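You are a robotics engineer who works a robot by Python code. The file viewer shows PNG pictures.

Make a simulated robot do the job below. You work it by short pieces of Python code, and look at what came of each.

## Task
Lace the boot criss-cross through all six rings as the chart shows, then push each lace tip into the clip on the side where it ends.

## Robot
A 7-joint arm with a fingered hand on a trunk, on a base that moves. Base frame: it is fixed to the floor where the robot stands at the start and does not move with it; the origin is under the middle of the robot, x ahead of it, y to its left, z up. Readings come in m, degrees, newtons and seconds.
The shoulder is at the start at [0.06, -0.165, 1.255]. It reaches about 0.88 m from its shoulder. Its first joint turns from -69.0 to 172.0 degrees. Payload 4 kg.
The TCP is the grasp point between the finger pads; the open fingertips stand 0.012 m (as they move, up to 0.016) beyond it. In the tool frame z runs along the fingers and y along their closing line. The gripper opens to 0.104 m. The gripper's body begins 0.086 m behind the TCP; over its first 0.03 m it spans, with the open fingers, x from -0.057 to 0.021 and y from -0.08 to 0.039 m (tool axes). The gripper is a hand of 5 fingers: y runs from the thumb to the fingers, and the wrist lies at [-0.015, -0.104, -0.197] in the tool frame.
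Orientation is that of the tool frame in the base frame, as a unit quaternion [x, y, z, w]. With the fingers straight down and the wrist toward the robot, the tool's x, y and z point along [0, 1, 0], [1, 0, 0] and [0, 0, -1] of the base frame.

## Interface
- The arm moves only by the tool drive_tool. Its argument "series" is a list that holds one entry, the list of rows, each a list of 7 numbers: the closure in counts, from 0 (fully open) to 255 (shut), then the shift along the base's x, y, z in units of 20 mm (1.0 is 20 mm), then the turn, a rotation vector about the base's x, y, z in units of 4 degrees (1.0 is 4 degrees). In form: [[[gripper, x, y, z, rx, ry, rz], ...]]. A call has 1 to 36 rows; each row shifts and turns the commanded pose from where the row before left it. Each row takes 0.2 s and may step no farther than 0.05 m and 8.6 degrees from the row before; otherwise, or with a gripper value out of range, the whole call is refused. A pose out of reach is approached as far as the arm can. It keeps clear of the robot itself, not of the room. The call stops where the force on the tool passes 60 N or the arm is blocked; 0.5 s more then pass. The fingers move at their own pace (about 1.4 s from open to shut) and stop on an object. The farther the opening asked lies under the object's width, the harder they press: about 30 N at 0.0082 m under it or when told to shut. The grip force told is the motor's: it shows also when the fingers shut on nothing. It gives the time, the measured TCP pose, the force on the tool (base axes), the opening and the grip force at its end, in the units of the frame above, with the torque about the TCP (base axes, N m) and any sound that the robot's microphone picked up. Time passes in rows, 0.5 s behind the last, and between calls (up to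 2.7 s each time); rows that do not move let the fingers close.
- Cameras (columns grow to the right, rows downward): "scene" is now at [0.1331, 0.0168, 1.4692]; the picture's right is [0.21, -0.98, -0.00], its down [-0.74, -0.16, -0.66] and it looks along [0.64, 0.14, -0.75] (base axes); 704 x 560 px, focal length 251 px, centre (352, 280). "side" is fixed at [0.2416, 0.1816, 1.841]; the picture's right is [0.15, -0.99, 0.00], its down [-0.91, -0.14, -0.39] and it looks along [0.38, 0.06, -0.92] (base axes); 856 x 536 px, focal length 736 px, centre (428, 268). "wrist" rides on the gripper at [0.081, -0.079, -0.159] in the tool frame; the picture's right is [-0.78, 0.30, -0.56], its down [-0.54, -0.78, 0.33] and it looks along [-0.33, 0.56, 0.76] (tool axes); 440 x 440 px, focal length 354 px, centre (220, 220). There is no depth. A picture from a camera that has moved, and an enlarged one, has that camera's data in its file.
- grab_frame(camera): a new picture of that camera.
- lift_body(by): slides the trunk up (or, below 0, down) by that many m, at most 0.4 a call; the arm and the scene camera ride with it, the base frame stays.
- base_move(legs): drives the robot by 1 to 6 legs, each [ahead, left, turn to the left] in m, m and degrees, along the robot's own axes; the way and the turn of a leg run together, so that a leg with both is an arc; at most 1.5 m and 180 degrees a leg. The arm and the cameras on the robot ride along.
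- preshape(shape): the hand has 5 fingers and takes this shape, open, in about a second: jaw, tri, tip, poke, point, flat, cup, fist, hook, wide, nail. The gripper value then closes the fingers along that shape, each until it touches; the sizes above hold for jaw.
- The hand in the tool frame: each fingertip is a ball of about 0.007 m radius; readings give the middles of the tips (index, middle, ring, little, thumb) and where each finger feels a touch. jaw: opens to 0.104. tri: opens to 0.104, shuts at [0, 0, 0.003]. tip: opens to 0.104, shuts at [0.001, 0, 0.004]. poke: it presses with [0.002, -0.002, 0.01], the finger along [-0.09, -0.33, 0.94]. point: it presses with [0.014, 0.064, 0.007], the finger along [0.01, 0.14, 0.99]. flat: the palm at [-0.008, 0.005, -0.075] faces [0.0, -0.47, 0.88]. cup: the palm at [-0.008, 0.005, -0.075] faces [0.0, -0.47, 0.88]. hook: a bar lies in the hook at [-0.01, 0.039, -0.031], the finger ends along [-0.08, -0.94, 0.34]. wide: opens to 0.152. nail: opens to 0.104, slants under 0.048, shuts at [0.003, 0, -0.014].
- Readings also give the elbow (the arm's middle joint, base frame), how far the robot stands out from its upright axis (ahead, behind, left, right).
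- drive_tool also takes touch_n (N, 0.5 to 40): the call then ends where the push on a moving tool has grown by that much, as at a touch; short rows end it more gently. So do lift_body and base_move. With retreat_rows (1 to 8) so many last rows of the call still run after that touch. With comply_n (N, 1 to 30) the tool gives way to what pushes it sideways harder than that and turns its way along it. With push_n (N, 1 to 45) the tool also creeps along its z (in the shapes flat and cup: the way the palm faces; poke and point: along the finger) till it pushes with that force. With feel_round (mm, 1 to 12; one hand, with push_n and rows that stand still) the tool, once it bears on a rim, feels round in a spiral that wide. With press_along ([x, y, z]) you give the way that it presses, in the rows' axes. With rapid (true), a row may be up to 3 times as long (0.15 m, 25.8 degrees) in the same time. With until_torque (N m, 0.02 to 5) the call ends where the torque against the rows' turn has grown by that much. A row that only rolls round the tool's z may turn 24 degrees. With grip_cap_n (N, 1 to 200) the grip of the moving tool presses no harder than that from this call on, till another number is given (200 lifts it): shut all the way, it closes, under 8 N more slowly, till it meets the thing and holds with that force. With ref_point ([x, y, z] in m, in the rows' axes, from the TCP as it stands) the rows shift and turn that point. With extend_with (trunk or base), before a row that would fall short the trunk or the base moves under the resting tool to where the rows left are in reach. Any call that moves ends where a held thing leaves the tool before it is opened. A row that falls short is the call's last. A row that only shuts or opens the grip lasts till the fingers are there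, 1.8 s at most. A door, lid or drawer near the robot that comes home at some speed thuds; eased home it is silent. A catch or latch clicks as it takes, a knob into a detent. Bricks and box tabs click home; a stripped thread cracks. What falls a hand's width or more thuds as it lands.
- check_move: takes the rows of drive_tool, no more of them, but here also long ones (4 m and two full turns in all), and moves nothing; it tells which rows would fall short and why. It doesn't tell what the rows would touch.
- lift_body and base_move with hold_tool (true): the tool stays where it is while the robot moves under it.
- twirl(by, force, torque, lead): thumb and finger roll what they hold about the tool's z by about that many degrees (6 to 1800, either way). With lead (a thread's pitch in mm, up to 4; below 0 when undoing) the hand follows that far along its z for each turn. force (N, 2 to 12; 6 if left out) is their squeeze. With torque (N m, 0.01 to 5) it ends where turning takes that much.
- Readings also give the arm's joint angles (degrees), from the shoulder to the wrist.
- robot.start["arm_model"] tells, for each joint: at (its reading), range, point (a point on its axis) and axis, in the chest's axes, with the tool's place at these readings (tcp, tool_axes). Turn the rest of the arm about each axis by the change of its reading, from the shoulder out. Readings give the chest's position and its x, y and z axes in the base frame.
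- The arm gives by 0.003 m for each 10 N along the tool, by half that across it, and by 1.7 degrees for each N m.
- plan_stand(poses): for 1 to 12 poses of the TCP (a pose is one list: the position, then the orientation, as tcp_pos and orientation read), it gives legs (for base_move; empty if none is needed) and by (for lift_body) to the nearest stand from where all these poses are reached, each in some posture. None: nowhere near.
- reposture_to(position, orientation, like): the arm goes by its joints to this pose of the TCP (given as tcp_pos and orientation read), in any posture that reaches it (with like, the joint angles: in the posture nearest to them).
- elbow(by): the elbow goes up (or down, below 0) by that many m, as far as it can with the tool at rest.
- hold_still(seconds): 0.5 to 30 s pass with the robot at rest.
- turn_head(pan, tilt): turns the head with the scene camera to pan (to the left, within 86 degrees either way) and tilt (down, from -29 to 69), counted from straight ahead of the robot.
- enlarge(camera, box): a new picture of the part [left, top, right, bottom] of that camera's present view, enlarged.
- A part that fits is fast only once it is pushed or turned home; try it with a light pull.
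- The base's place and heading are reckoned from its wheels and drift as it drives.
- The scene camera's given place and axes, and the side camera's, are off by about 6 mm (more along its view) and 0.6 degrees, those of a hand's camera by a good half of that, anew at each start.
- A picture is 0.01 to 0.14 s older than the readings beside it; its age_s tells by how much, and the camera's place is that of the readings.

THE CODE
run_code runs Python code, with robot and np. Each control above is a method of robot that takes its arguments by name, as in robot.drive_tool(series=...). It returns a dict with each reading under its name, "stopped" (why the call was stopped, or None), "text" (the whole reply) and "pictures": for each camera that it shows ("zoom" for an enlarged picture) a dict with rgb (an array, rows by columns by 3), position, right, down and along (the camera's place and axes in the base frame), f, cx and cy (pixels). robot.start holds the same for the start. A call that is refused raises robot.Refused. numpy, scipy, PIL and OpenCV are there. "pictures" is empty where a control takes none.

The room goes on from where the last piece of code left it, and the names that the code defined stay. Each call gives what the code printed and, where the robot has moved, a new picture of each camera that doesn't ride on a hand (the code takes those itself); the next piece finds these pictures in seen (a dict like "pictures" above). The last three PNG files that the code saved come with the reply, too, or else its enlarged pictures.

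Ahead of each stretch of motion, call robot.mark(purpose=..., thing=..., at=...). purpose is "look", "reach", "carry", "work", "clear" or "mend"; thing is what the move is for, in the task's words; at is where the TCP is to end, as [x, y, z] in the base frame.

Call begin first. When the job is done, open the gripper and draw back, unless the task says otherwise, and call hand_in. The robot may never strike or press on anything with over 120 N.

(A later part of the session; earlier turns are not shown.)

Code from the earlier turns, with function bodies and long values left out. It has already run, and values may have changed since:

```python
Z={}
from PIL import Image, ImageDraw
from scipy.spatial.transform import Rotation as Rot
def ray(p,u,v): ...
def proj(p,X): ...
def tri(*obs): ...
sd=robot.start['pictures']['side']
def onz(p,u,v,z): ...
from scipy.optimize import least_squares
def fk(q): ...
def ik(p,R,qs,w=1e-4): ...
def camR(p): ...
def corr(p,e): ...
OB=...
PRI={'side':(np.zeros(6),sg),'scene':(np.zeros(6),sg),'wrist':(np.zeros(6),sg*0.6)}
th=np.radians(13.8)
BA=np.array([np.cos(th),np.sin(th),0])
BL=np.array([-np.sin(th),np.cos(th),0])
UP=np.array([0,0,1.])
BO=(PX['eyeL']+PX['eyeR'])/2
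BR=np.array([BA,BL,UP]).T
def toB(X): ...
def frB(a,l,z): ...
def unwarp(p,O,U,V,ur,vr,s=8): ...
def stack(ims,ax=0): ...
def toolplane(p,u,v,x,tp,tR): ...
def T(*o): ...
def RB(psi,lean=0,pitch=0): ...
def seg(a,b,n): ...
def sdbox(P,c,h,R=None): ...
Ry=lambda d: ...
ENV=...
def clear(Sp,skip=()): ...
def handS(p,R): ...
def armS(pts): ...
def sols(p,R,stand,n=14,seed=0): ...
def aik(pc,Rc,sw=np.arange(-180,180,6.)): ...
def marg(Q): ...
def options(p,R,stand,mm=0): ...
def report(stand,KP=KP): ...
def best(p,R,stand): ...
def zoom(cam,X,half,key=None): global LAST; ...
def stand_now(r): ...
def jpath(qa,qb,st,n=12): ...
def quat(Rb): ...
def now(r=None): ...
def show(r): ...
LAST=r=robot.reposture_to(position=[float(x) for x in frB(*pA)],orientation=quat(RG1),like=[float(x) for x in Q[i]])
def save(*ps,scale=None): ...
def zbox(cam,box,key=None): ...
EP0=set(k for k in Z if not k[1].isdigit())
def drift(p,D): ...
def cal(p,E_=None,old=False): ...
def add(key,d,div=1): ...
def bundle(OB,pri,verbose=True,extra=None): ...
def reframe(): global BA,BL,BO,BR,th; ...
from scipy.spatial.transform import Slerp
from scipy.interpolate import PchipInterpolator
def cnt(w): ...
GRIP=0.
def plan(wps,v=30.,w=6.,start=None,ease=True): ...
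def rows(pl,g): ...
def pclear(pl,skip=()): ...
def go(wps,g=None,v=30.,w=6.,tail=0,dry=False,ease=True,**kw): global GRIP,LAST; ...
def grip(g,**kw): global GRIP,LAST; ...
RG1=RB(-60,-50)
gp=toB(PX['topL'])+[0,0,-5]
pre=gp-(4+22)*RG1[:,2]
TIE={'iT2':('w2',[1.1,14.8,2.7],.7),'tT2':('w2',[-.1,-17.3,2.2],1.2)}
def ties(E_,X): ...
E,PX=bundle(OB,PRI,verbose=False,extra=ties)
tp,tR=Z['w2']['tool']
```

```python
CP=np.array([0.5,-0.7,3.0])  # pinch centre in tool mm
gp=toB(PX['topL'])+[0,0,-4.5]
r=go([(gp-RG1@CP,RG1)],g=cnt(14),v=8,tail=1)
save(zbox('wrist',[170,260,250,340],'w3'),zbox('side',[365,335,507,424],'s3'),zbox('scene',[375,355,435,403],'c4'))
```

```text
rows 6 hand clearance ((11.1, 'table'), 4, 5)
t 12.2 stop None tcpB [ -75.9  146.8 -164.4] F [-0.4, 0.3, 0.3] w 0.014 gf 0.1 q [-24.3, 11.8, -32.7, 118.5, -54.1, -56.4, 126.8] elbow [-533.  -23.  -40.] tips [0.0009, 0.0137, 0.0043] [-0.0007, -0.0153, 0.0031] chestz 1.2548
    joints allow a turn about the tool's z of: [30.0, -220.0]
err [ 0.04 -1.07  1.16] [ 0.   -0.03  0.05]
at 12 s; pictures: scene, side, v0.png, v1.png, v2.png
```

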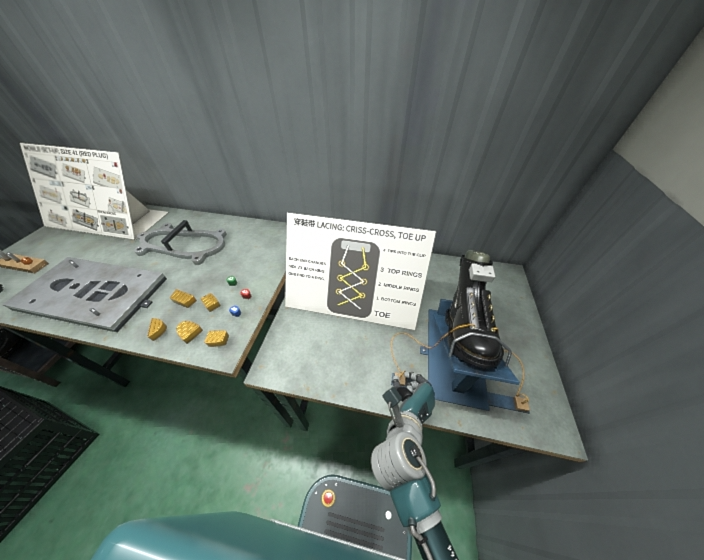

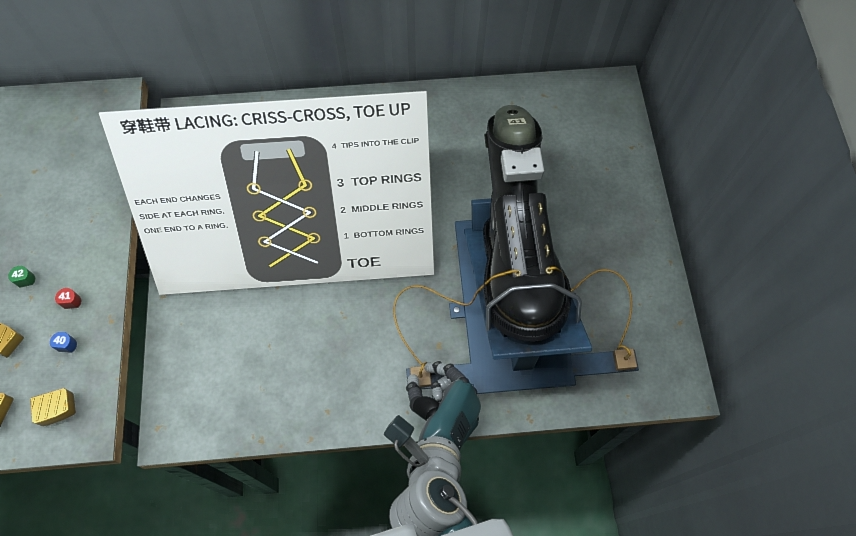

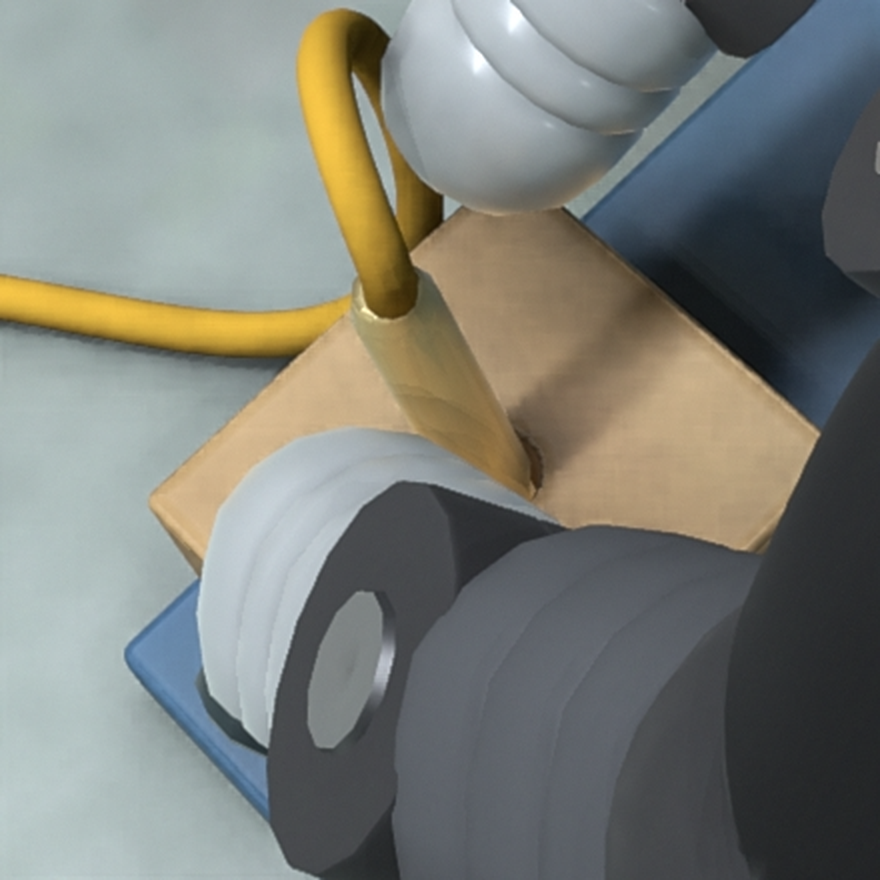

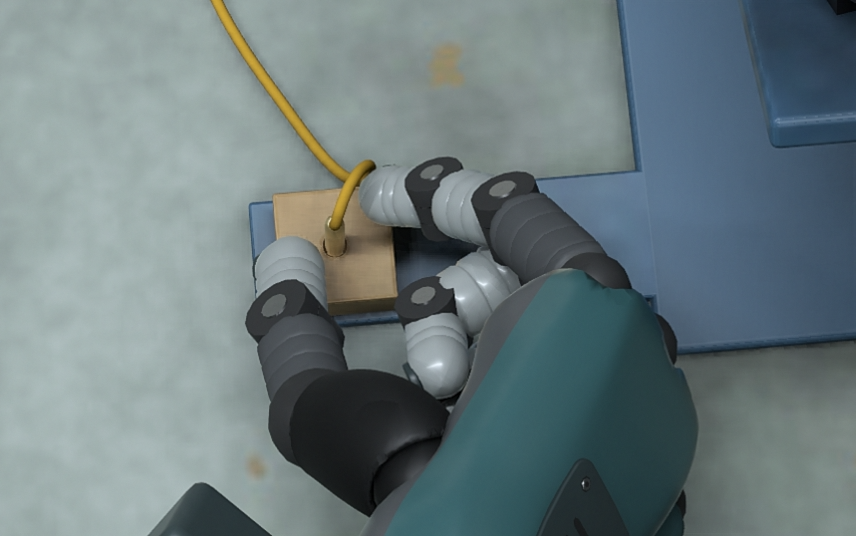

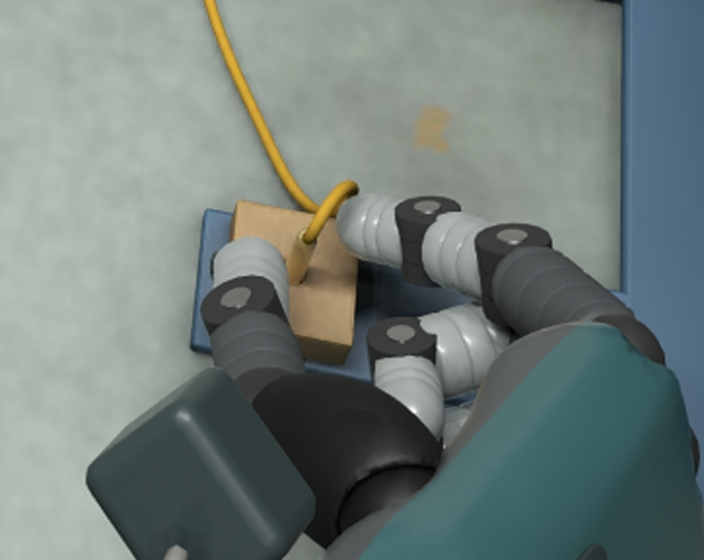

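```python
add('w3',dict(topL=(391,295),bLbl=(150,502),plL=(125,655),iT3=(505,92),tIP3=(350,670)),2)
add('s3',dict(iT3=(391,193),tT3=(290,270),tIP3=(275,306),iDIP3=(433,171),iPIP3=(504,188),mDIP3=(424,297)))
add('c4',dict(iT3=(371,228),tT3=(250,273),tIP3=(234,297),iDIP3=(427,206),iPIP3=(512,236),mDIP3=(400,333),topL=(306,238),stain=(433,129),bLbl=(236,201),plL=(204,209)))
Z['w3']['sig']=2.5;Z['c4']['sig']=1.4
TIE.update({'iT3':('w3',[0.9,13.7,4.3],.7),'tT3':('w3',[-.7,-15.3,3.1],1.2)})
E,PX=bundle(OB,PRI,verbose=False,extra=ties);reframe();ST=stand_now(LAST)
tp,tR=Z['w3']['tool']
for n in ('iT3','tT3','iDIP3','iPIP3','mDIP3','tIP3','topL'): print(n,tR.T@(PX[n]-tp)*1000,np.round(toB(PX[n]),1),[np.round(proj(cal(Z[k],E,k in EP0),PX[n])-[u,v],1).tolist() for k,u,v in OB[n]])
print('mid-top',toB((PX['iT3']+PX['tT3'])/2)-toB(PX['topL']), 'n dir',RG1@[.643,0,.766],'y',RG1[:,1])
```

```text
side [-1.7875  5.1819 -1.8653] [ 0.1366  0.119  -0.2579]
scene [-7.2588 -0.3276  4.7046] [ 0.1583  0.0864 -0.0706]
wrist [ 1.1294 -3.9793 -5.4019] [-0.0546  0.1237 -0.258 ]
D [1.8553 0.6571 0.3705] [-0.0239 -0.0919  0.283 ]
frame [0.612  0.1036 0.9822] [14.1858 14.224 ]
iT3 [-0.5658 14.3041  4.2818] [ -66.7  136.4 -167.6] [[14.3, -5.9], [-0.7, 0.6], [-3.0, -2.7]]
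tT3 [ -0.7722 -15.7219   2.1858] [ -83.2  161.6 -166.4] [[0.4, -0.8], [-1.1, 0.9]]
iDIP3 [  8.8237  22.998  -10.0739] [ -66.7  126.4 -151.2] [[0.2, 0.2], [-0.4, -0.4]]
iPIP3 [ 11.3903  31.0821 -33.5867] [ -76.8  111.3 -134.1] [[0.2, 0.1], [-0.3, -0.3]]
mDIP3 [ -1.2469   2.6889 -33.7864] [ -98.2  131.7 -143.7] [[-0.4, -0.2], [0.5, 0.5]]
tIP3 [  8.7866 -26.5541 -17.8425] [ -96.6  166.4 -146.3] [[8.4, -1.6], [-1.9, -0.2], [-0.6, -0.1]]
topL [ 3.3034 -1.2613  1.7115] [ -74.   150.2 -163. ] [[-0.0, -0.1], [-0.9, -0.3], [-0.5, -0.3], [3.2, 1.1], [-0.6, 1.4], [-2.5, 0.4], [0.6, -0.7], [9.9, -1.4], [0.5, -0.6]]
mid-top [-0.9235 -1.1715 -4.0222] n dir [0.8661 0.5001 0.0002] y [ 0.5   -0.866  0.   ]
at 12 s; pictures: none, as the robot has not moved
```

```python
p,R=now()
nvec=RG1@[.643,0,.766]
r=go([(p+1.2*nvec+[0,0,-1.3],R)],tail=1)
r=grip(255,grip_cap_n=10)
print(r['text'])
save(zbox('wrist',[170,260,250,340],'w4'),zbox('side',[365,335,507,424],'s4'))
```

```text
rows 2 hand clearance ((10.9, 'table'), 0, 1)
t 12.7 stop None tcpB [ -74.9  147.4 -165.2] F [0.0, -0.8, 0.1] w 0.014 gf 0.0 q [-24.1, 11.8, -32.7, 118.2, -54.1, -56.3, 126.9] elbow [-532.  -22.  -39.] tips [0.0009, 0.0137, 0.0043] [-0.0007, -0.0153, 0.0031] chestz 1.2548
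    joints allow a turn about the tool's z of: [30.0, -220.0]
err [ 0.42 -0.56  0.5 ] [-0.  0.  0.]
t 13.8 stop None tcpB [ -75.1  147.5 -165.1] F [-0.3, 0.3, -0.4] w 0.0 gf 10.3 q [-24.1, 11.8, -32.7, 118.2, -54.1, -56.4, 126.9] elbow [-532.  -22.  -39.] tips [0.0022, 0.0057, 0.0033] [-0.0003, -0.0088, 0.0024] chestz 1.2548
    mean force: [0.11, -0.16, 0.37]
    touch: [[0.002, 0.0011, 0.0043], -, -, -, [0.0009, -0.0036, 0.0048]]
    joints allow a turn about the tool's z of: [30.0, -220.0]
time_s: 13.8
tcp_pos: [0.503, 0.2281, 0.8171]
orientation: [0.84, 0.341, 0.392, -0.159]
contact_force: [-0.3, 0.3, -0.4]
mean force: [0.11, -0.16, 0.37]
moment: [0.04, 0.0, 0.01]
width: 0.0
grasp_force: 10.3
shape: tip
fingertips: [[0.0022, 0.0057, 0.0033], [-0.0093, -0.0033, -0.0504], [-0.0255, -0.0068, -0.0571], [-0.0371, -0.0079, -0.0634], [-0.0003, -0.0088, 0.0024]]
touch: [[0.002, 0.0011, 0.0043], -, -, -, [0.0009, -0.0036, 0.0048]]
joint angles: [-24.1, 11.8, -32.7, 118.2, -54.1, -56.4, 126.9]
elbow: [0.1016, -0.0487, 0.943]
joints allow a turn about the tool's z of: [30.0, -220.0]
trunk travel left (down, up): [-0.75, 0.16]
robot x, y, heading: [0.102, 0.1806, 13.5]
stands out: [0.413, 0.24, 0.24, 0.294]
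chest position: [0.1076, 0.1843, 1.2548]
chest axes: [[0.9717, 0.2361, -0.0002], [-0.2361, 0.9717, 0.0015], [0.0005, -0.0014, 1.0]]
head pan, tilt: [12.1, 48.8]
at 14 s; pictures: scene, side, v0.png, v1.png
```

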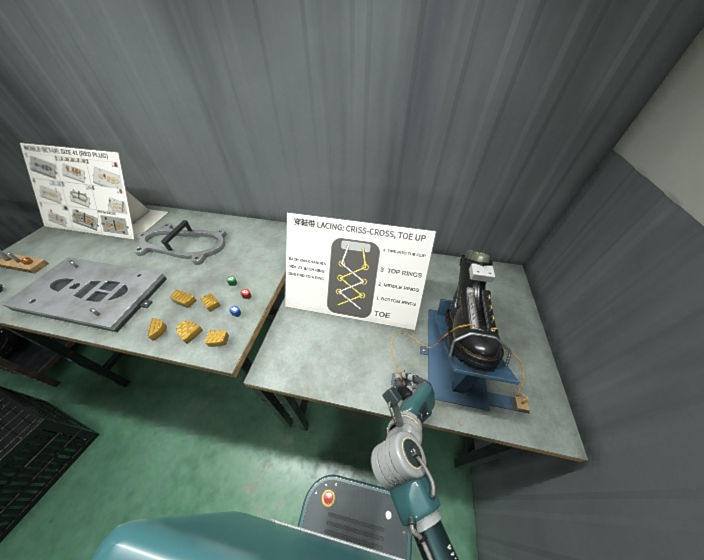

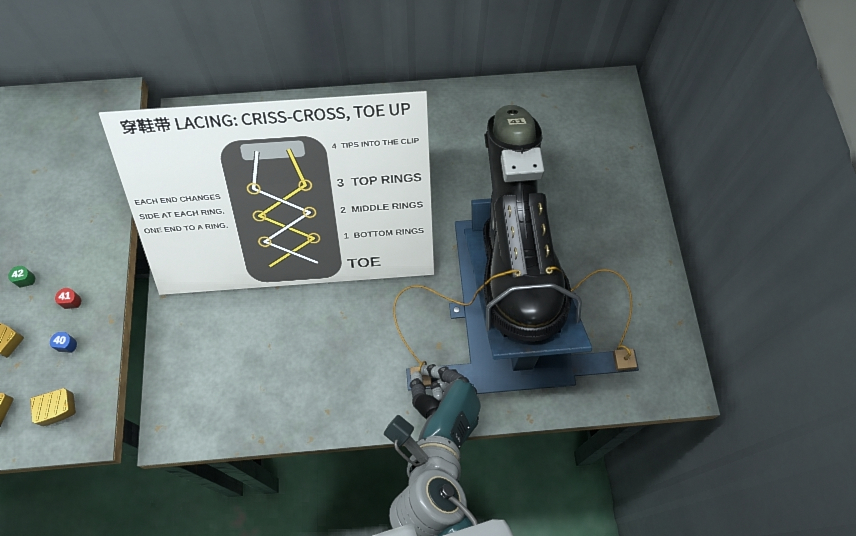

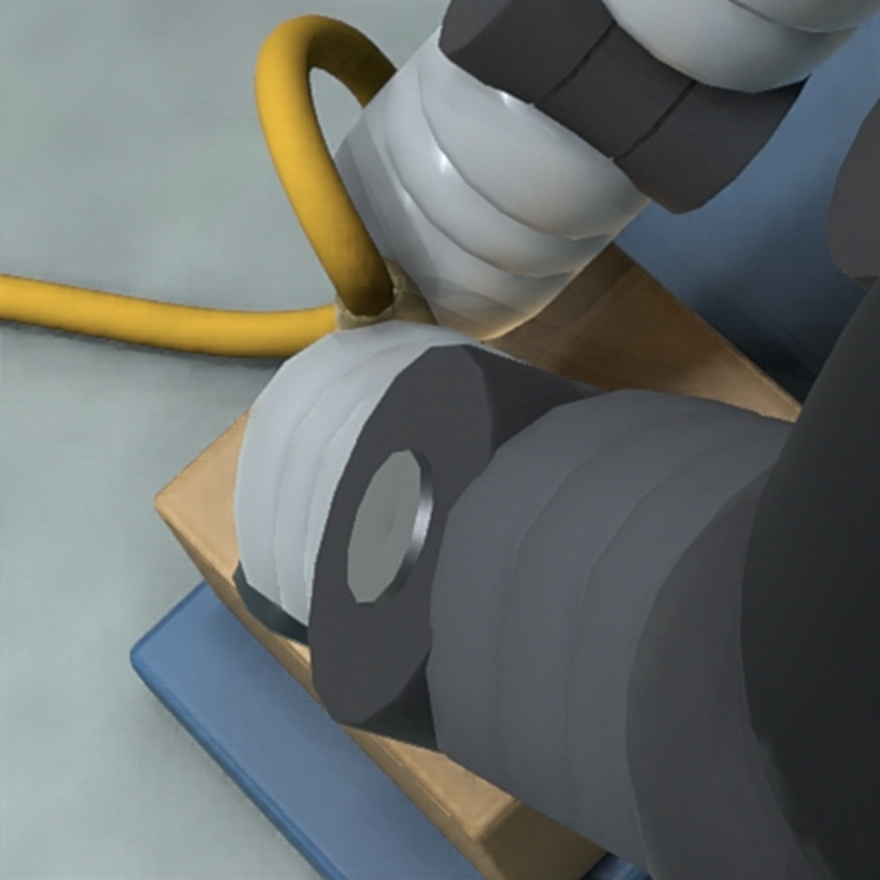

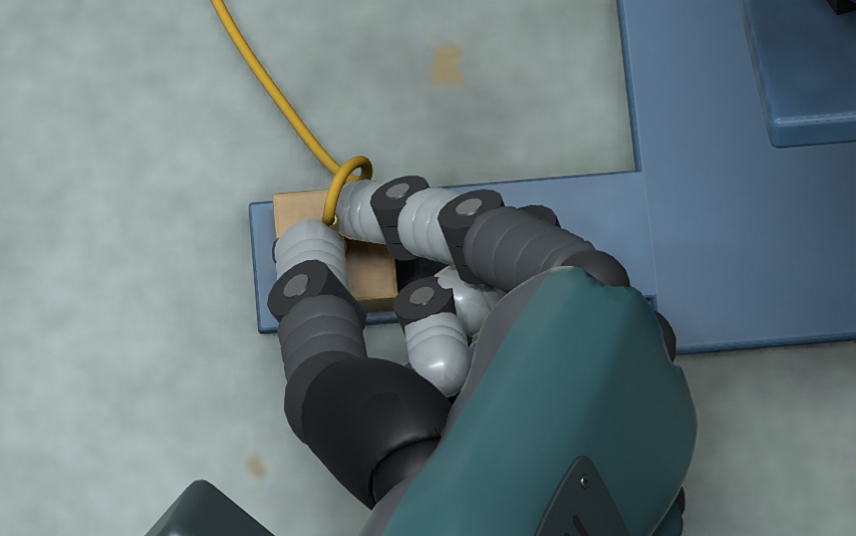

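```python
CP=np.array([1.45,-1.25,4.5])
p,R=now()
def at(pinch,R,cp=None): return (np.array(pinch,float)-R@(CP if cp is None else cp),R)
wp=[(p+[0,0,30],R),at((-55,155,-70),RB(-45,-30)),at((-15,145,10),RB(-15,10)),at((5,95,40),RB(8,35)),at((10,45,40),RB(15,40))]
pl=go(wp,v=25,w=6,dry=True)
def follow(pl,q=None,pr=3):
    q=np.array(LAST['joint angles']) if q is None else q
    for i,(p,R) in enumerate(zip(pl[0],pl[1])):
        a,l,z,h=ST;Rh=Rot.from_euler('z',h,degrees=True).as_matrix();c=np.array([a,l,z])
        Q,El,w=aik(Rh.T@(p-c)/1000,Rh.T@R,np.arange(-180,180,1.5))
        if len(Q)==0: print(i,'out of reach');continue
        m=marg(Q);cost=((Q-q)**2).sum(1)+3*np.maximum(0,15-m)**2
        j=cost.argmin();q=Q[j];pts=fk(q)[2]@Rh.T*1000+c
        if i%pr==0 or i==len(pl[0])-1: print(i,np.round(p),np.round(q),'m',round(m[j]),'el',np.round(pts[3]),clear(armS(pts)))
    return q
follow(pl)
```

```text
rows 23 hand clearance ((17.3, 'plate'), 6, 23)
every row is in reach

0 [ -75.  147. -153.] [-23.  12. -33. 120. -52. -58. 125.] m 24 el [-531.  -23.  -41.] (138.1, 'plate')
3 [-69. 149. -98.] [-16.  14. -34. 132. -37. -74. 102.] m 12 el [-489.  -33.  -52.] (128.8, 'plate')
6 [-53. 152. -57.] [ -2.  12. -33. 135. -23. -94.  78.] m 9 el [-406.  -21.  -63.] (127.1, 'plate')
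9 [-37. 150. -23.] [  10.    7.  -33.  133.  -21. -109.   57.] m 6 el [-336.    7.  -58.] (110.7, 'plate')
12 [-21. 146.   3.] [  14.   -9.  -25.  127.  -33. -113.   24.] m 2 el [-312.   95.  -48.] (111.9, 'plate')
15 [ -8. 139.  25.] [  16.  -17.  -23.  123.  -44. -110.   -1.] m 5 el [-303.  143.  -31.] (125.9, 'plate')
18 [  2. 112.  42.] [  18.  -15.  -23.  124.  -44. -107.  -17.] m 8 el [-295.  129.  -33.] (116.3, 'plate')
21 [10. 60. 44.] [  16.   -7.  -19.  129.  -36. -102.  -30.] m 13 el [-304.   85.  -46.] (100.4, 'plate')
22 [11. 47. 44.] [  15.   -5.  -18.  130.  -34. -101.  -31.] m 14 el [-305.   71.  -49.] (98.0, 'plate')
at 14 s; pictures: scene, side
```

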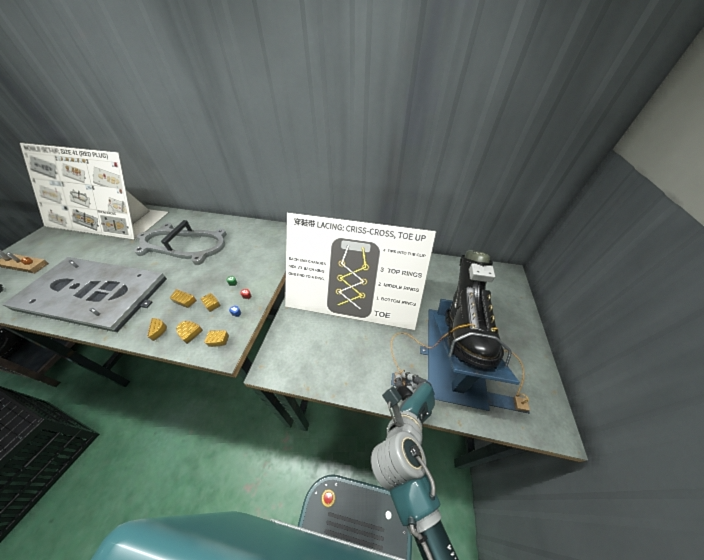

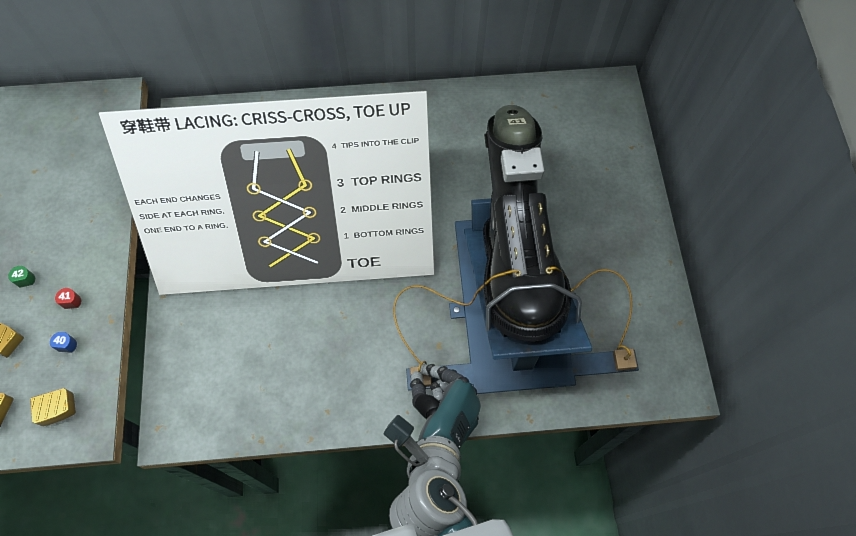

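```python
p,R=now()
wp=[(p+[0,0,32],R),at((-55,148,-70),RB(-50,-42)),at((-18,125,10),RB(-20,-12)),at((2,85,38),RB(5,18)),at((10,45,40),RB(15,40))]
robot.mark(purpose="carry",thing="left lace tip to the right bottom ring",at=[float(x) for x in frB(*wp[-1][0])])
r=go(wp,v=22,w=6,tail=2)
def around(cam,X,half,key=None):
    p=dict(CAM[cam]) if cam=='side' else robot.grab_frame(camera=cam)['pictures'][cam]
    p['cam']=cam;H,W=p['rgb'].shape[:2]
    u,v=proj(cal(p),frB(*X));hw=half;hh=half*H/W
    u=np.clip(u,hw,W-hw);v=np.clip(v,hh,H-hh)
    return zbox(cam,[int(round(u-hw)),int(round(v-hh)),int(round(u+hw)),int(round(v+hh))],key)
CAM={'side':sd}
save(around('side',(25,10,20),71,'s5'),around('scene',(25,10,20),45,'c5'),around('wrist',(30,10,15),100,'w5'))
```

```text
rows 26 hand clearance ((6.2, 'plate'), 6, 24)
t 19.9 stop None tcpB [10.8 48.7 42.7] F [-0.2, 0.1, 0.2] w 0.0 gf 10.6 q [46.8, 37.1, -57.9, 130.9, 7.5, -113.9, 25.0] elbow [-200. -157.   89.] tips [0.0049, -0.0027, 0.0024] [-0.0034, 0.0008, 0.0003] chestz 1.2555
    mean force: [-0.07, -0.18, 0.12]
    joints allow a turn about the tool's z of: [0.0, -240.0]
err [ 0.01  1.63 -1.73] [ 0.24 -0.36  0.23]
at 20 s; pictures: scene, side, v0.png, v1.png, v2.png
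```

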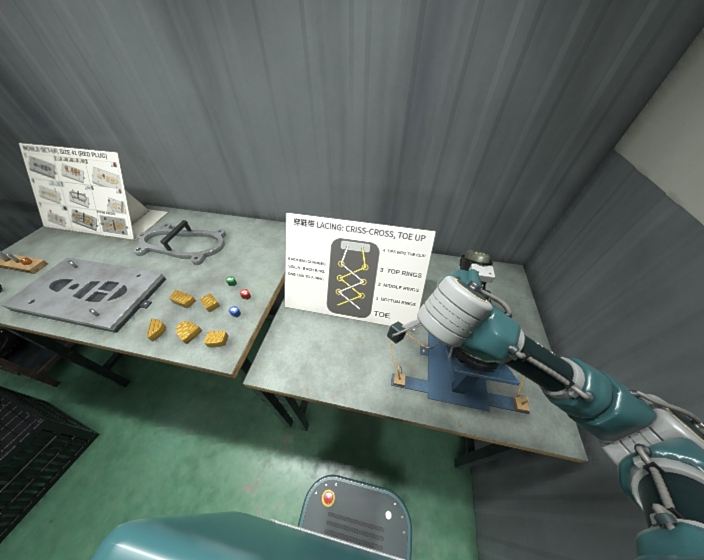

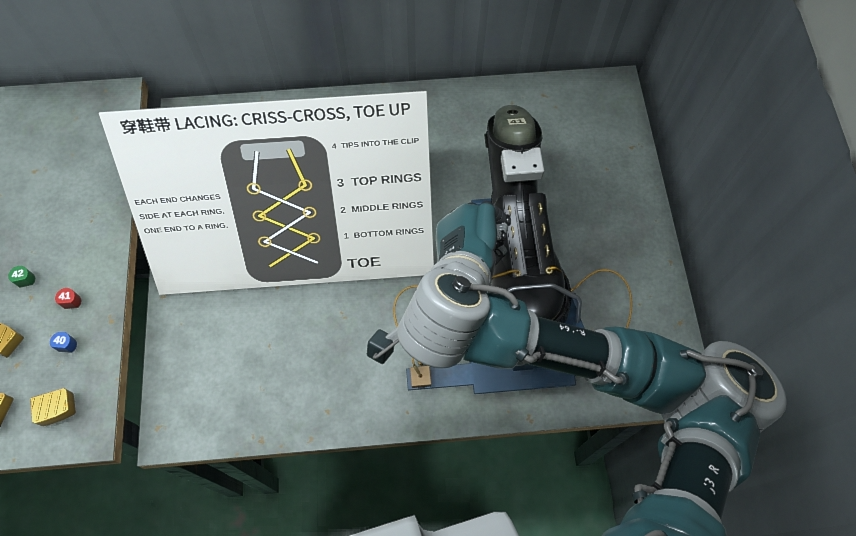

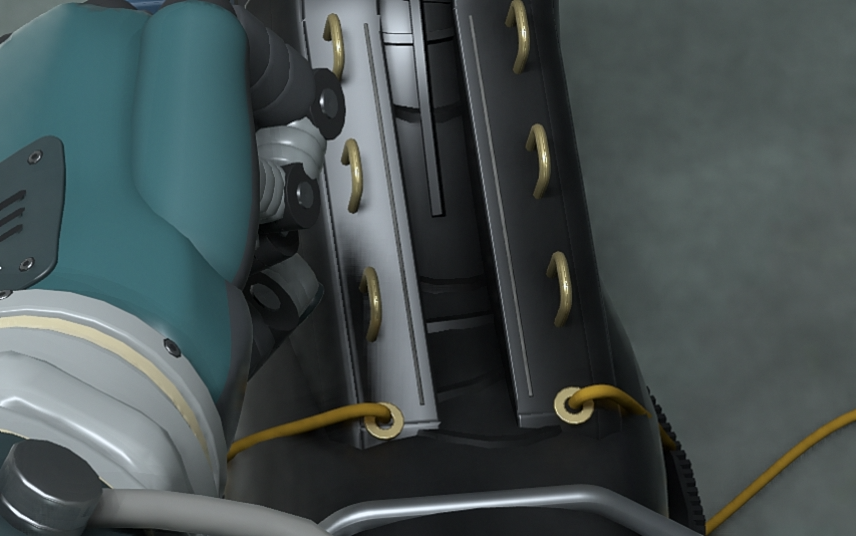

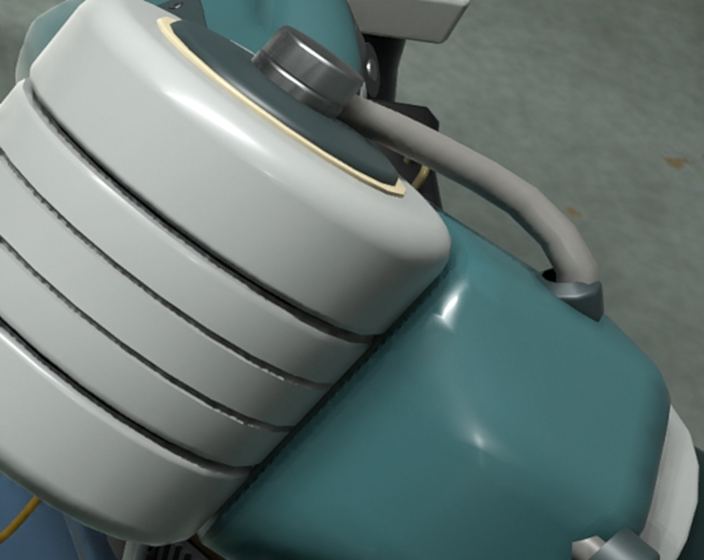

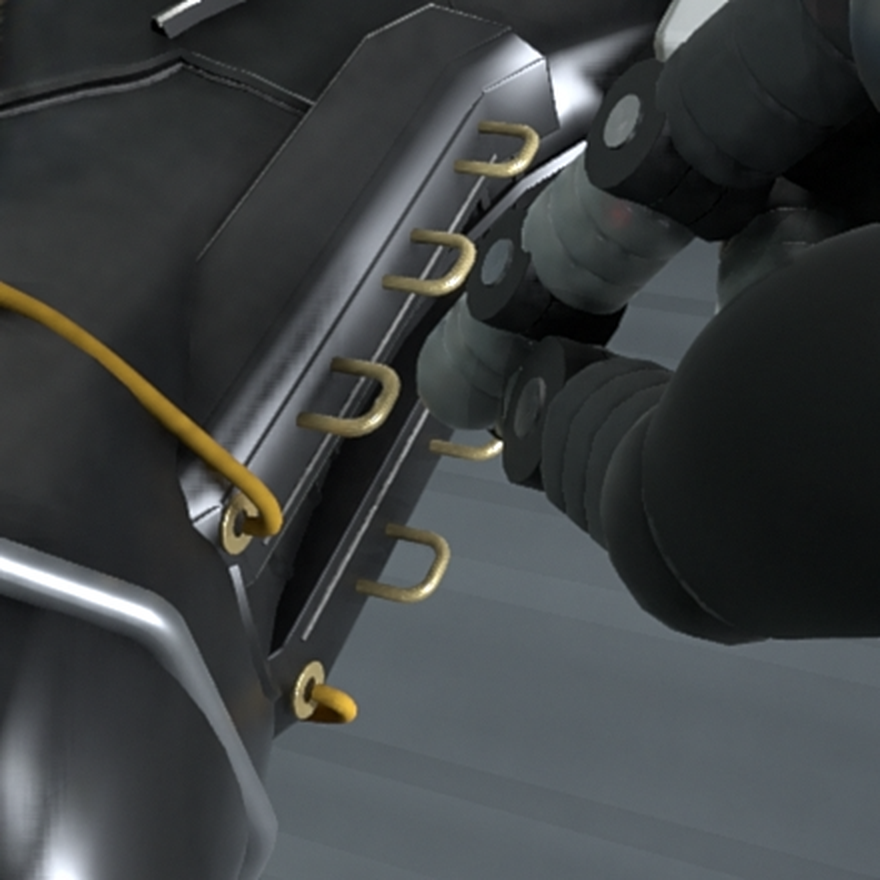

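```python
print(LAST['text'])
save(zbox('side',[365,335,507,424],'s6'),zbox('scene',[375,355,435,403],'c6'),zbox('wrist',[0,0,440,440],'w6'))
```

```text
time_s: 19.9
tcp_pos: [0.6105, 0.1534, 1.0249]
orientation: [0.475, 0.811, -0.169, 0.296]
contact_force: [-0.2, 0.1, 0.2]
mean force: [-0.07, -0.18, 0.12]
moment: [-0.01, -0.01, 0.01]
width: 0.0
grasp_force: 10.6
shape: tip
fingertips: [[0.0049, -0.0027, 0.0024], [-0.0091, -0.0024, -0.0591], [-0.0246, -0.0045, -0.0653], [-0.0372, -0.0048, -0.0718], [-0.0034, 0.0008, 0.0003]]
joint angles: [46.8, 37.1, -57.9, 130.9, 7.5, -113.9, 25.0]
elbow: [0.4562, -0.0978, 1.0709]
joints allow a turn about the tool's z of: [0.0, -240.0]
trunk travel left (down, up): [-0.75, 0.16]
robot x, y, heading: [0.1021, 0.1806, 13.5]
stands out: [0.513, 0.24, 0.24, 0.435]
chest position: [0.1108, 0.1835, 1.2555]
chest axes: [[0.9717, 0.2361, -0.0022], [-0.2361, 0.9717, 0.0022], [0.0026, -0.0016, 1.0]]
head pan, tilt: [12.1, 48.8]
at 20 s; pictures: v0.png, v1.png, v2.png
```

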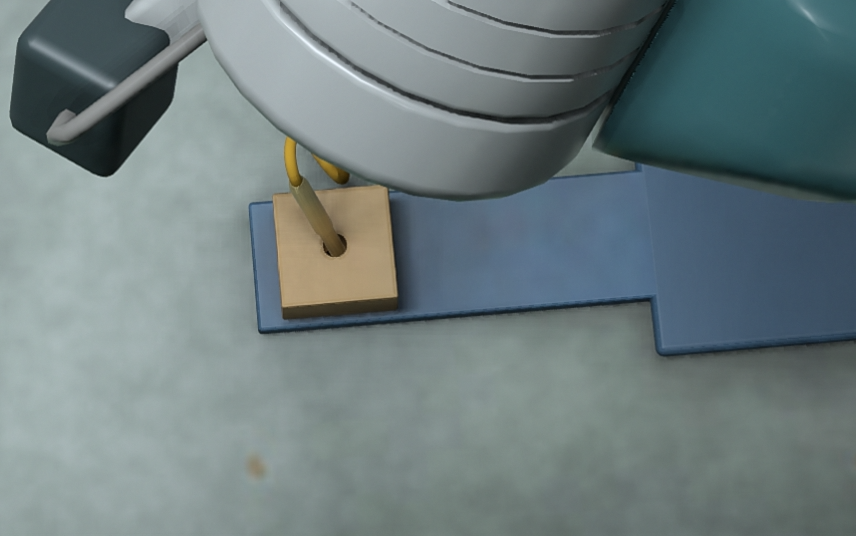

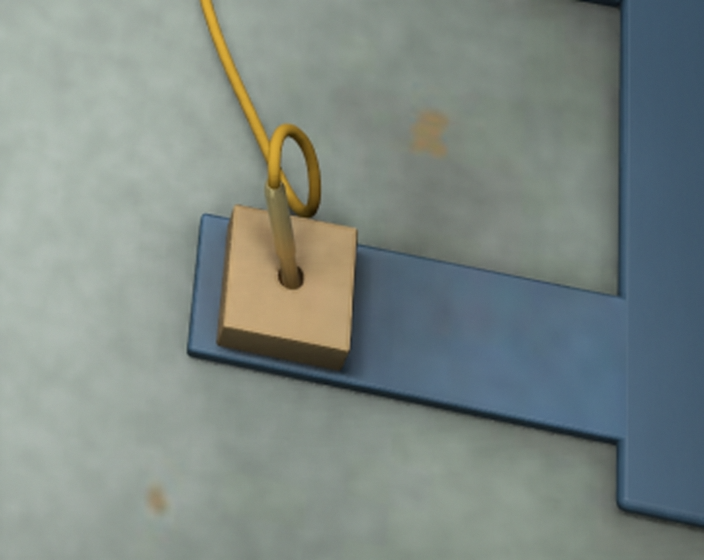

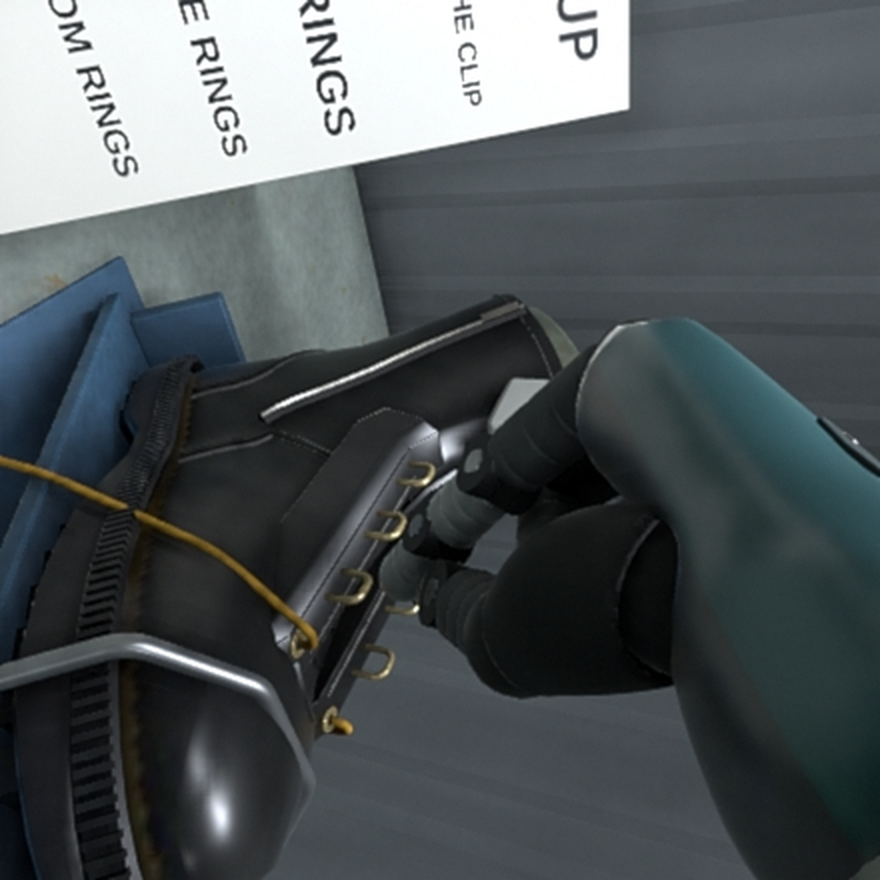

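```python
def T(*o):
    X,e=tri(*[(cal(Z[k],E,k in EP0),u,v) for k,u,v in o]);return np.round(toB(X),1),e
print(T(('s6',296,184),('c6',274,186)),T(('s6',335,246),('c6',290,277)))
def draw(p,pts,lines=(),s=None,col=(255,0,0)):
    im=Image.fromarray(p['rgb']);s=s or (2 if im.size[0]==440 else 1)
    if s!=1: im=im.resize((im.size[0]*s,im.size[1]*s),Image.LANCZOS)
    d=ImageDraw.Draw(im);c=cal(p) if 'cam' in p else p
    for X in pts:
        u,v=proj(c,frB(*X))*s;d.line([u-5,v,u+5,v],fill=col);d.line([u,v-5,u,v+5],fill=col)
    for L in lines:
        d.line([tuple(proj(c,frB(*X))*s) for X in L],fill=col)
    return im
def ringline(a,l,h=11.3,w=5.6,r=4.5,z0=-0.5):
    t=np.linspace(0,np.pi/2,5)
    return [(a-w,l,z0)]+[(a-w+r-r*np.cos(x),l,h-r+r*np.sin(x)) for x in t]+[(a+w-r+r*np.sin(x),l,h-r+r*np.cos(x)) for x in t]+[(a+w,l,z0)]
RL=[ringline(a,l) for a in (25,55,85) for l in (20,-20)]
save(draw(Z['w5'],[(0,20,0),(0,-20,0)],RL),draw(Z['s5'],[(0,20,0),(0,-20,0)],RL))
```

```text
(array([ -66. ,  158.5, -154.9]), [0.0002, 0.0002]) (array([ -74.2,  150.3, -183.3]), [0.0001, 0.0001])
at 20 s; pictures: v0.png, v1.png
```

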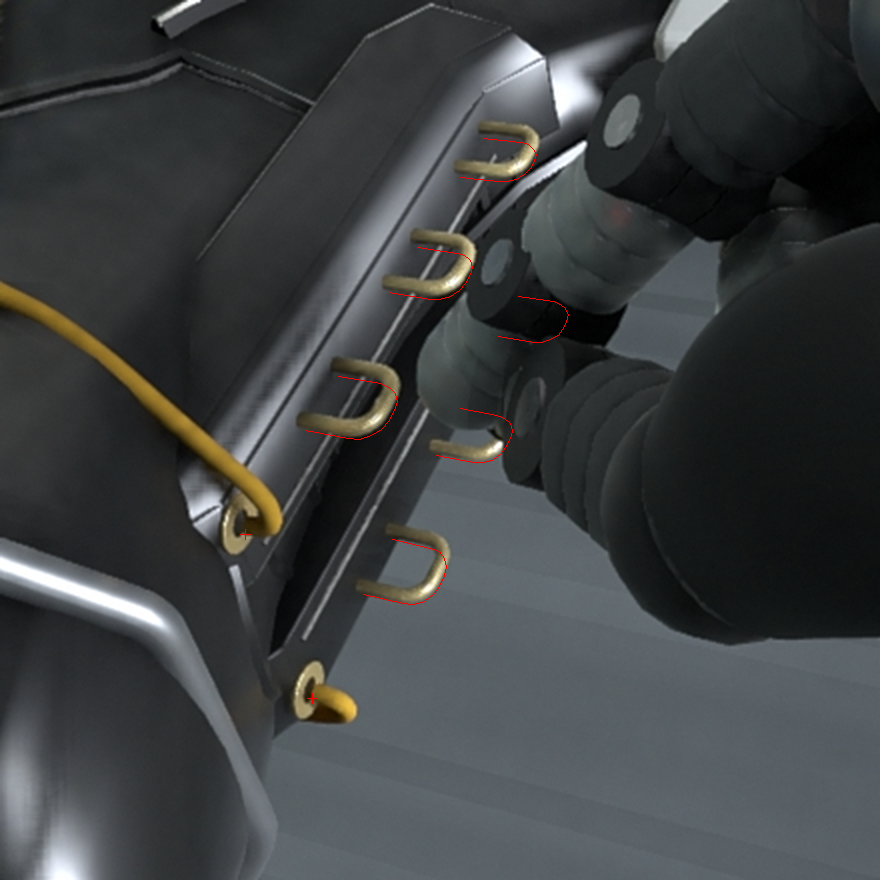

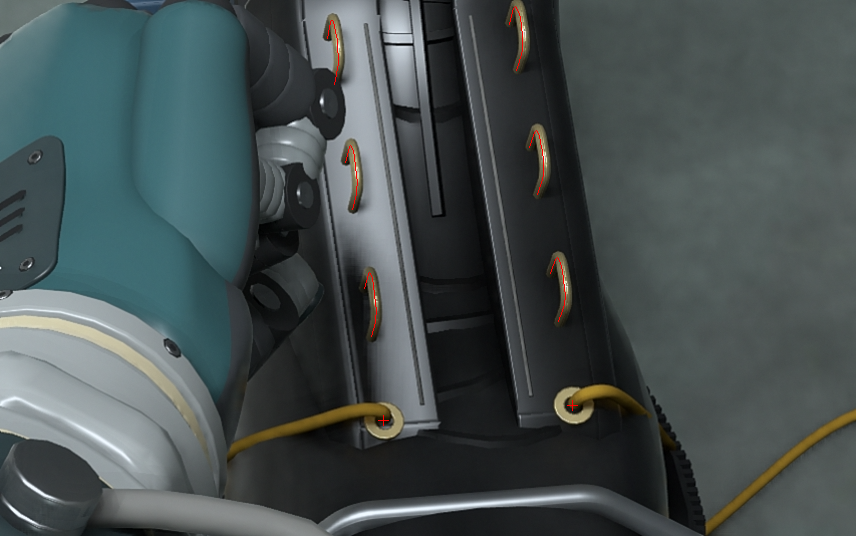

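```python
top=np.array([-66,158.5,-154.9]);ua=np.array([-8.2,-8.2,-28.]);ua/=np.linalg.norm(ua)
gp=top+7*ua
RG1=RB(-45,-55)
pre=gp-35*RG1[:,2]+[0,0,10]
wp=[((0,105,35),RB(0,15)),((-35,150,-20),RB(-25,-20)),((-70,150,-85),RB(-40,-45)),(pre,RG1)]
robot.mark(purpose="mend",thing="left lace tip",at=[float(x) for x in frB(*gp)])
r=go(wp,g=[255,150,100,60],v=28,w=7.5)
LAST=r=robot.preshape(shape="nail");GRIP=0;print(r['text'])
save(around('side',pre,90,'s7'),around('scene',pre,45,'c7'),zbox('wrist',[110,170,370,430],'w7'))
```

```text
rows 17 hand clearance ((6.3, 'plate'), 12, 17)
t 24.3 stop None tcpB [ -89.4  135.8 -129.8] F [-0.1, -0.3, -0.5] w 0.0817 gf 0.2 q [-17.0, 37.7, -43.0, 126.8, -43.8, -54.2, 137.9] elbow [-482. -158.    3.] tips [0.0, 0.0469, 0.0043] [0.0004, -0.0485, 0.0031] chestz 1.2544
    joints allow a turn about the tool's z of: [120.0, -190.0]
err [-1.26 -0.51  1.44] [-0.13  0.27  0.1 ]
time_s: 25.2
tcp_pos: [0.4921, 0.2132, 0.8524]
orientation: [0.772, 0.439, 0.399, -0.228]
contact_force: [0.1, 0.0, -0.2]
moment: [0.0, 0.03, 0.0]
width: 0.0943
grasp_force: 0.2
shape: nail
fingertips: [[0.0001, 0.059, 0.0022], [-0.0083, -0.0039, -0.0475], [-0.025, -0.0073, -0.0556], [-0.0365, -0.0081, -0.0624], [0.0002, -0.0605, 0.0013]]
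joint angles: [-17.0, 37.7, -43.0, 126.8, -43.8, -54.3, 137.8]
elbow: [0.1832, -0.1682, 0.9857]
trunk travel left (down, up): [-0.75, 0.16]
robot x, y, heading: [0.1021, 0.1806, 13.5]
stands out: [0.437, 0.24, 0.24, 0.442]
chest position: [0.1074, 0.1832, 1.2543]
chest axes: [[0.9717, 0.2361, -0.0004], [-0.2361, 0.9717, 0.0023], [0.0009, -0.0022, 1.0]]
head pan, tilt: [12.1, 48.8]
at 25 s; pictures: scene, side, v0.png, v1.png, v2.png
```

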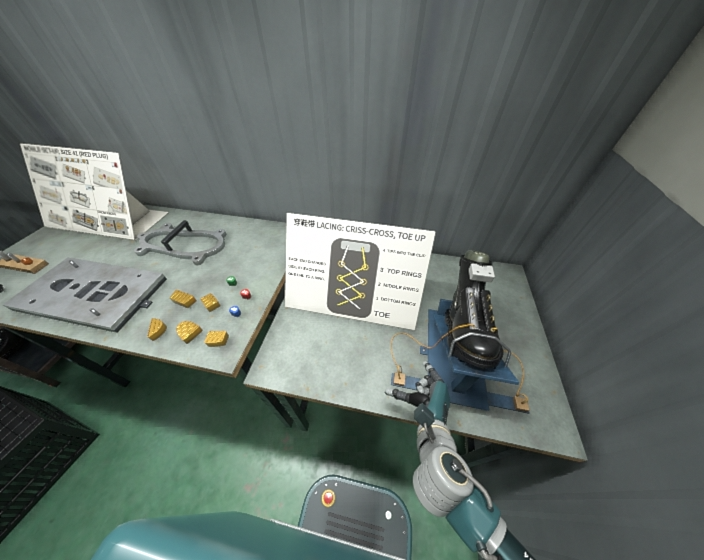

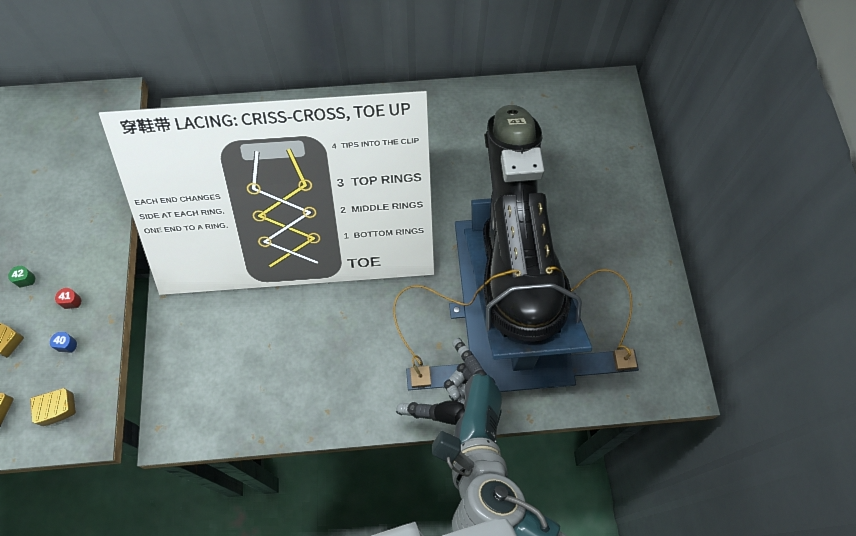

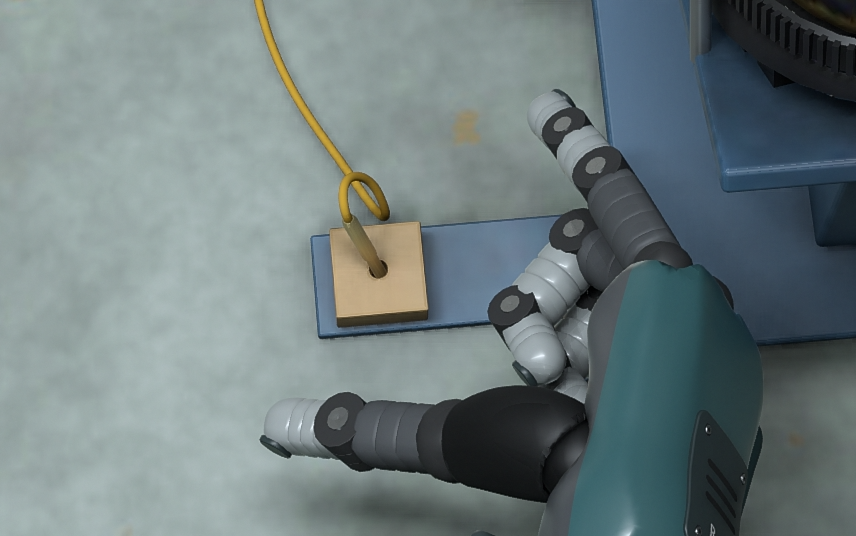

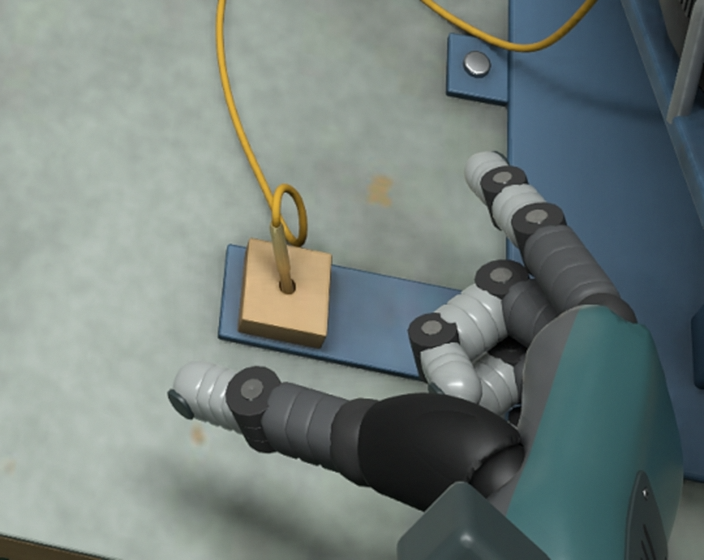

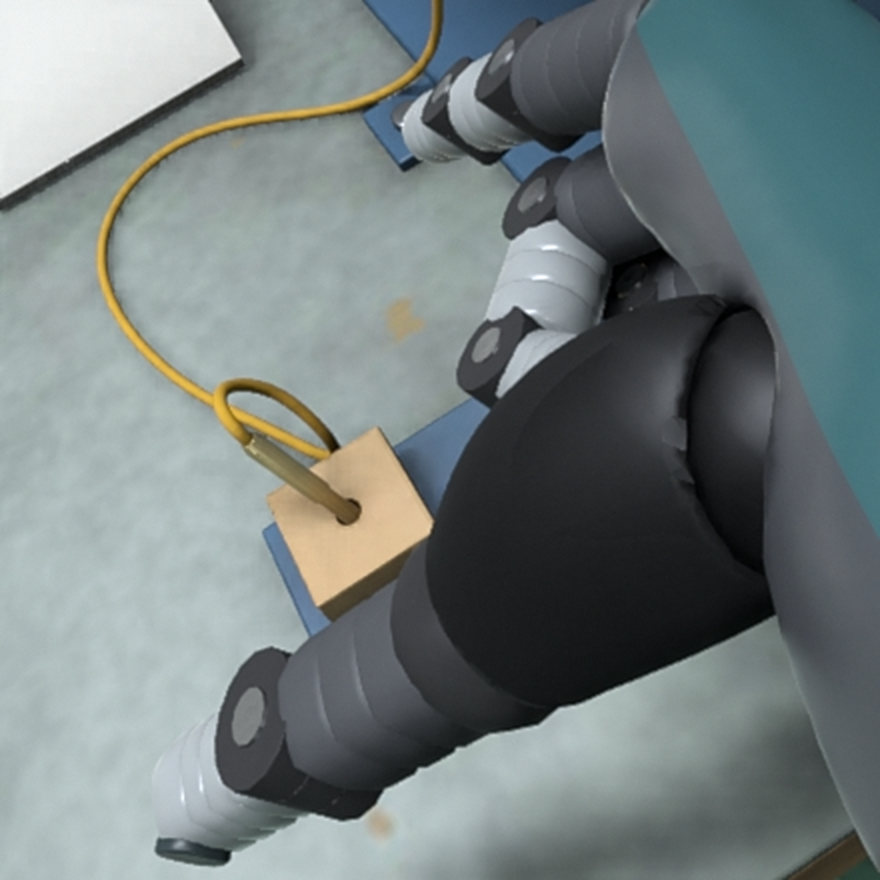

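```python
pre2=gp-12*RG1[:,2]+[0,0,3]
r=go([(pre2,RG1)],g=[cnt(60),cnt(13),cnt(13)],v=6,tail=4)
print(r['fingertips'])
save(around('side',pre2,71,'s8'),around('scene',pre2,35,'c8'),zbox('wrist',[170,220,300,350],'w8'))
```

```text
rows 11 hand clearance ((20.2, 'table'), 6, 7)
t 29.9 stop None tcpB [ -74.2  149.6 -151.6] F [0.2, -1.2, 0.6] w 0.0141 gf 0.0 q [-14.2, 34.2, -44.4, 121.1, -45.6, -52.3, 139.1] elbow [-469. -142.  -11.] tips [0.0037, 0.0131, -0.0137] [0.002, -0.015, -0.0146] chestz 1.2539
    mean force: [-0.28, -0.2, -0.24]
    joints allow a turn about the tool's z of: [130.0, -200.0]
err [ 0.67 -0.05 -0.16] [ 0.01 -0.23  0.09]
[[0.0037, 0.0131, -0.0137], [-0.0083, -0.0039, -0.0475], [-0.0246, -0.0068, -0.0547], [-0.0365, -0.0081, -0.0624], [0.002, -0.015, -0.0146]]
at 30 s; pictures: scene, side, v0.png, v1.png, v2.png
```

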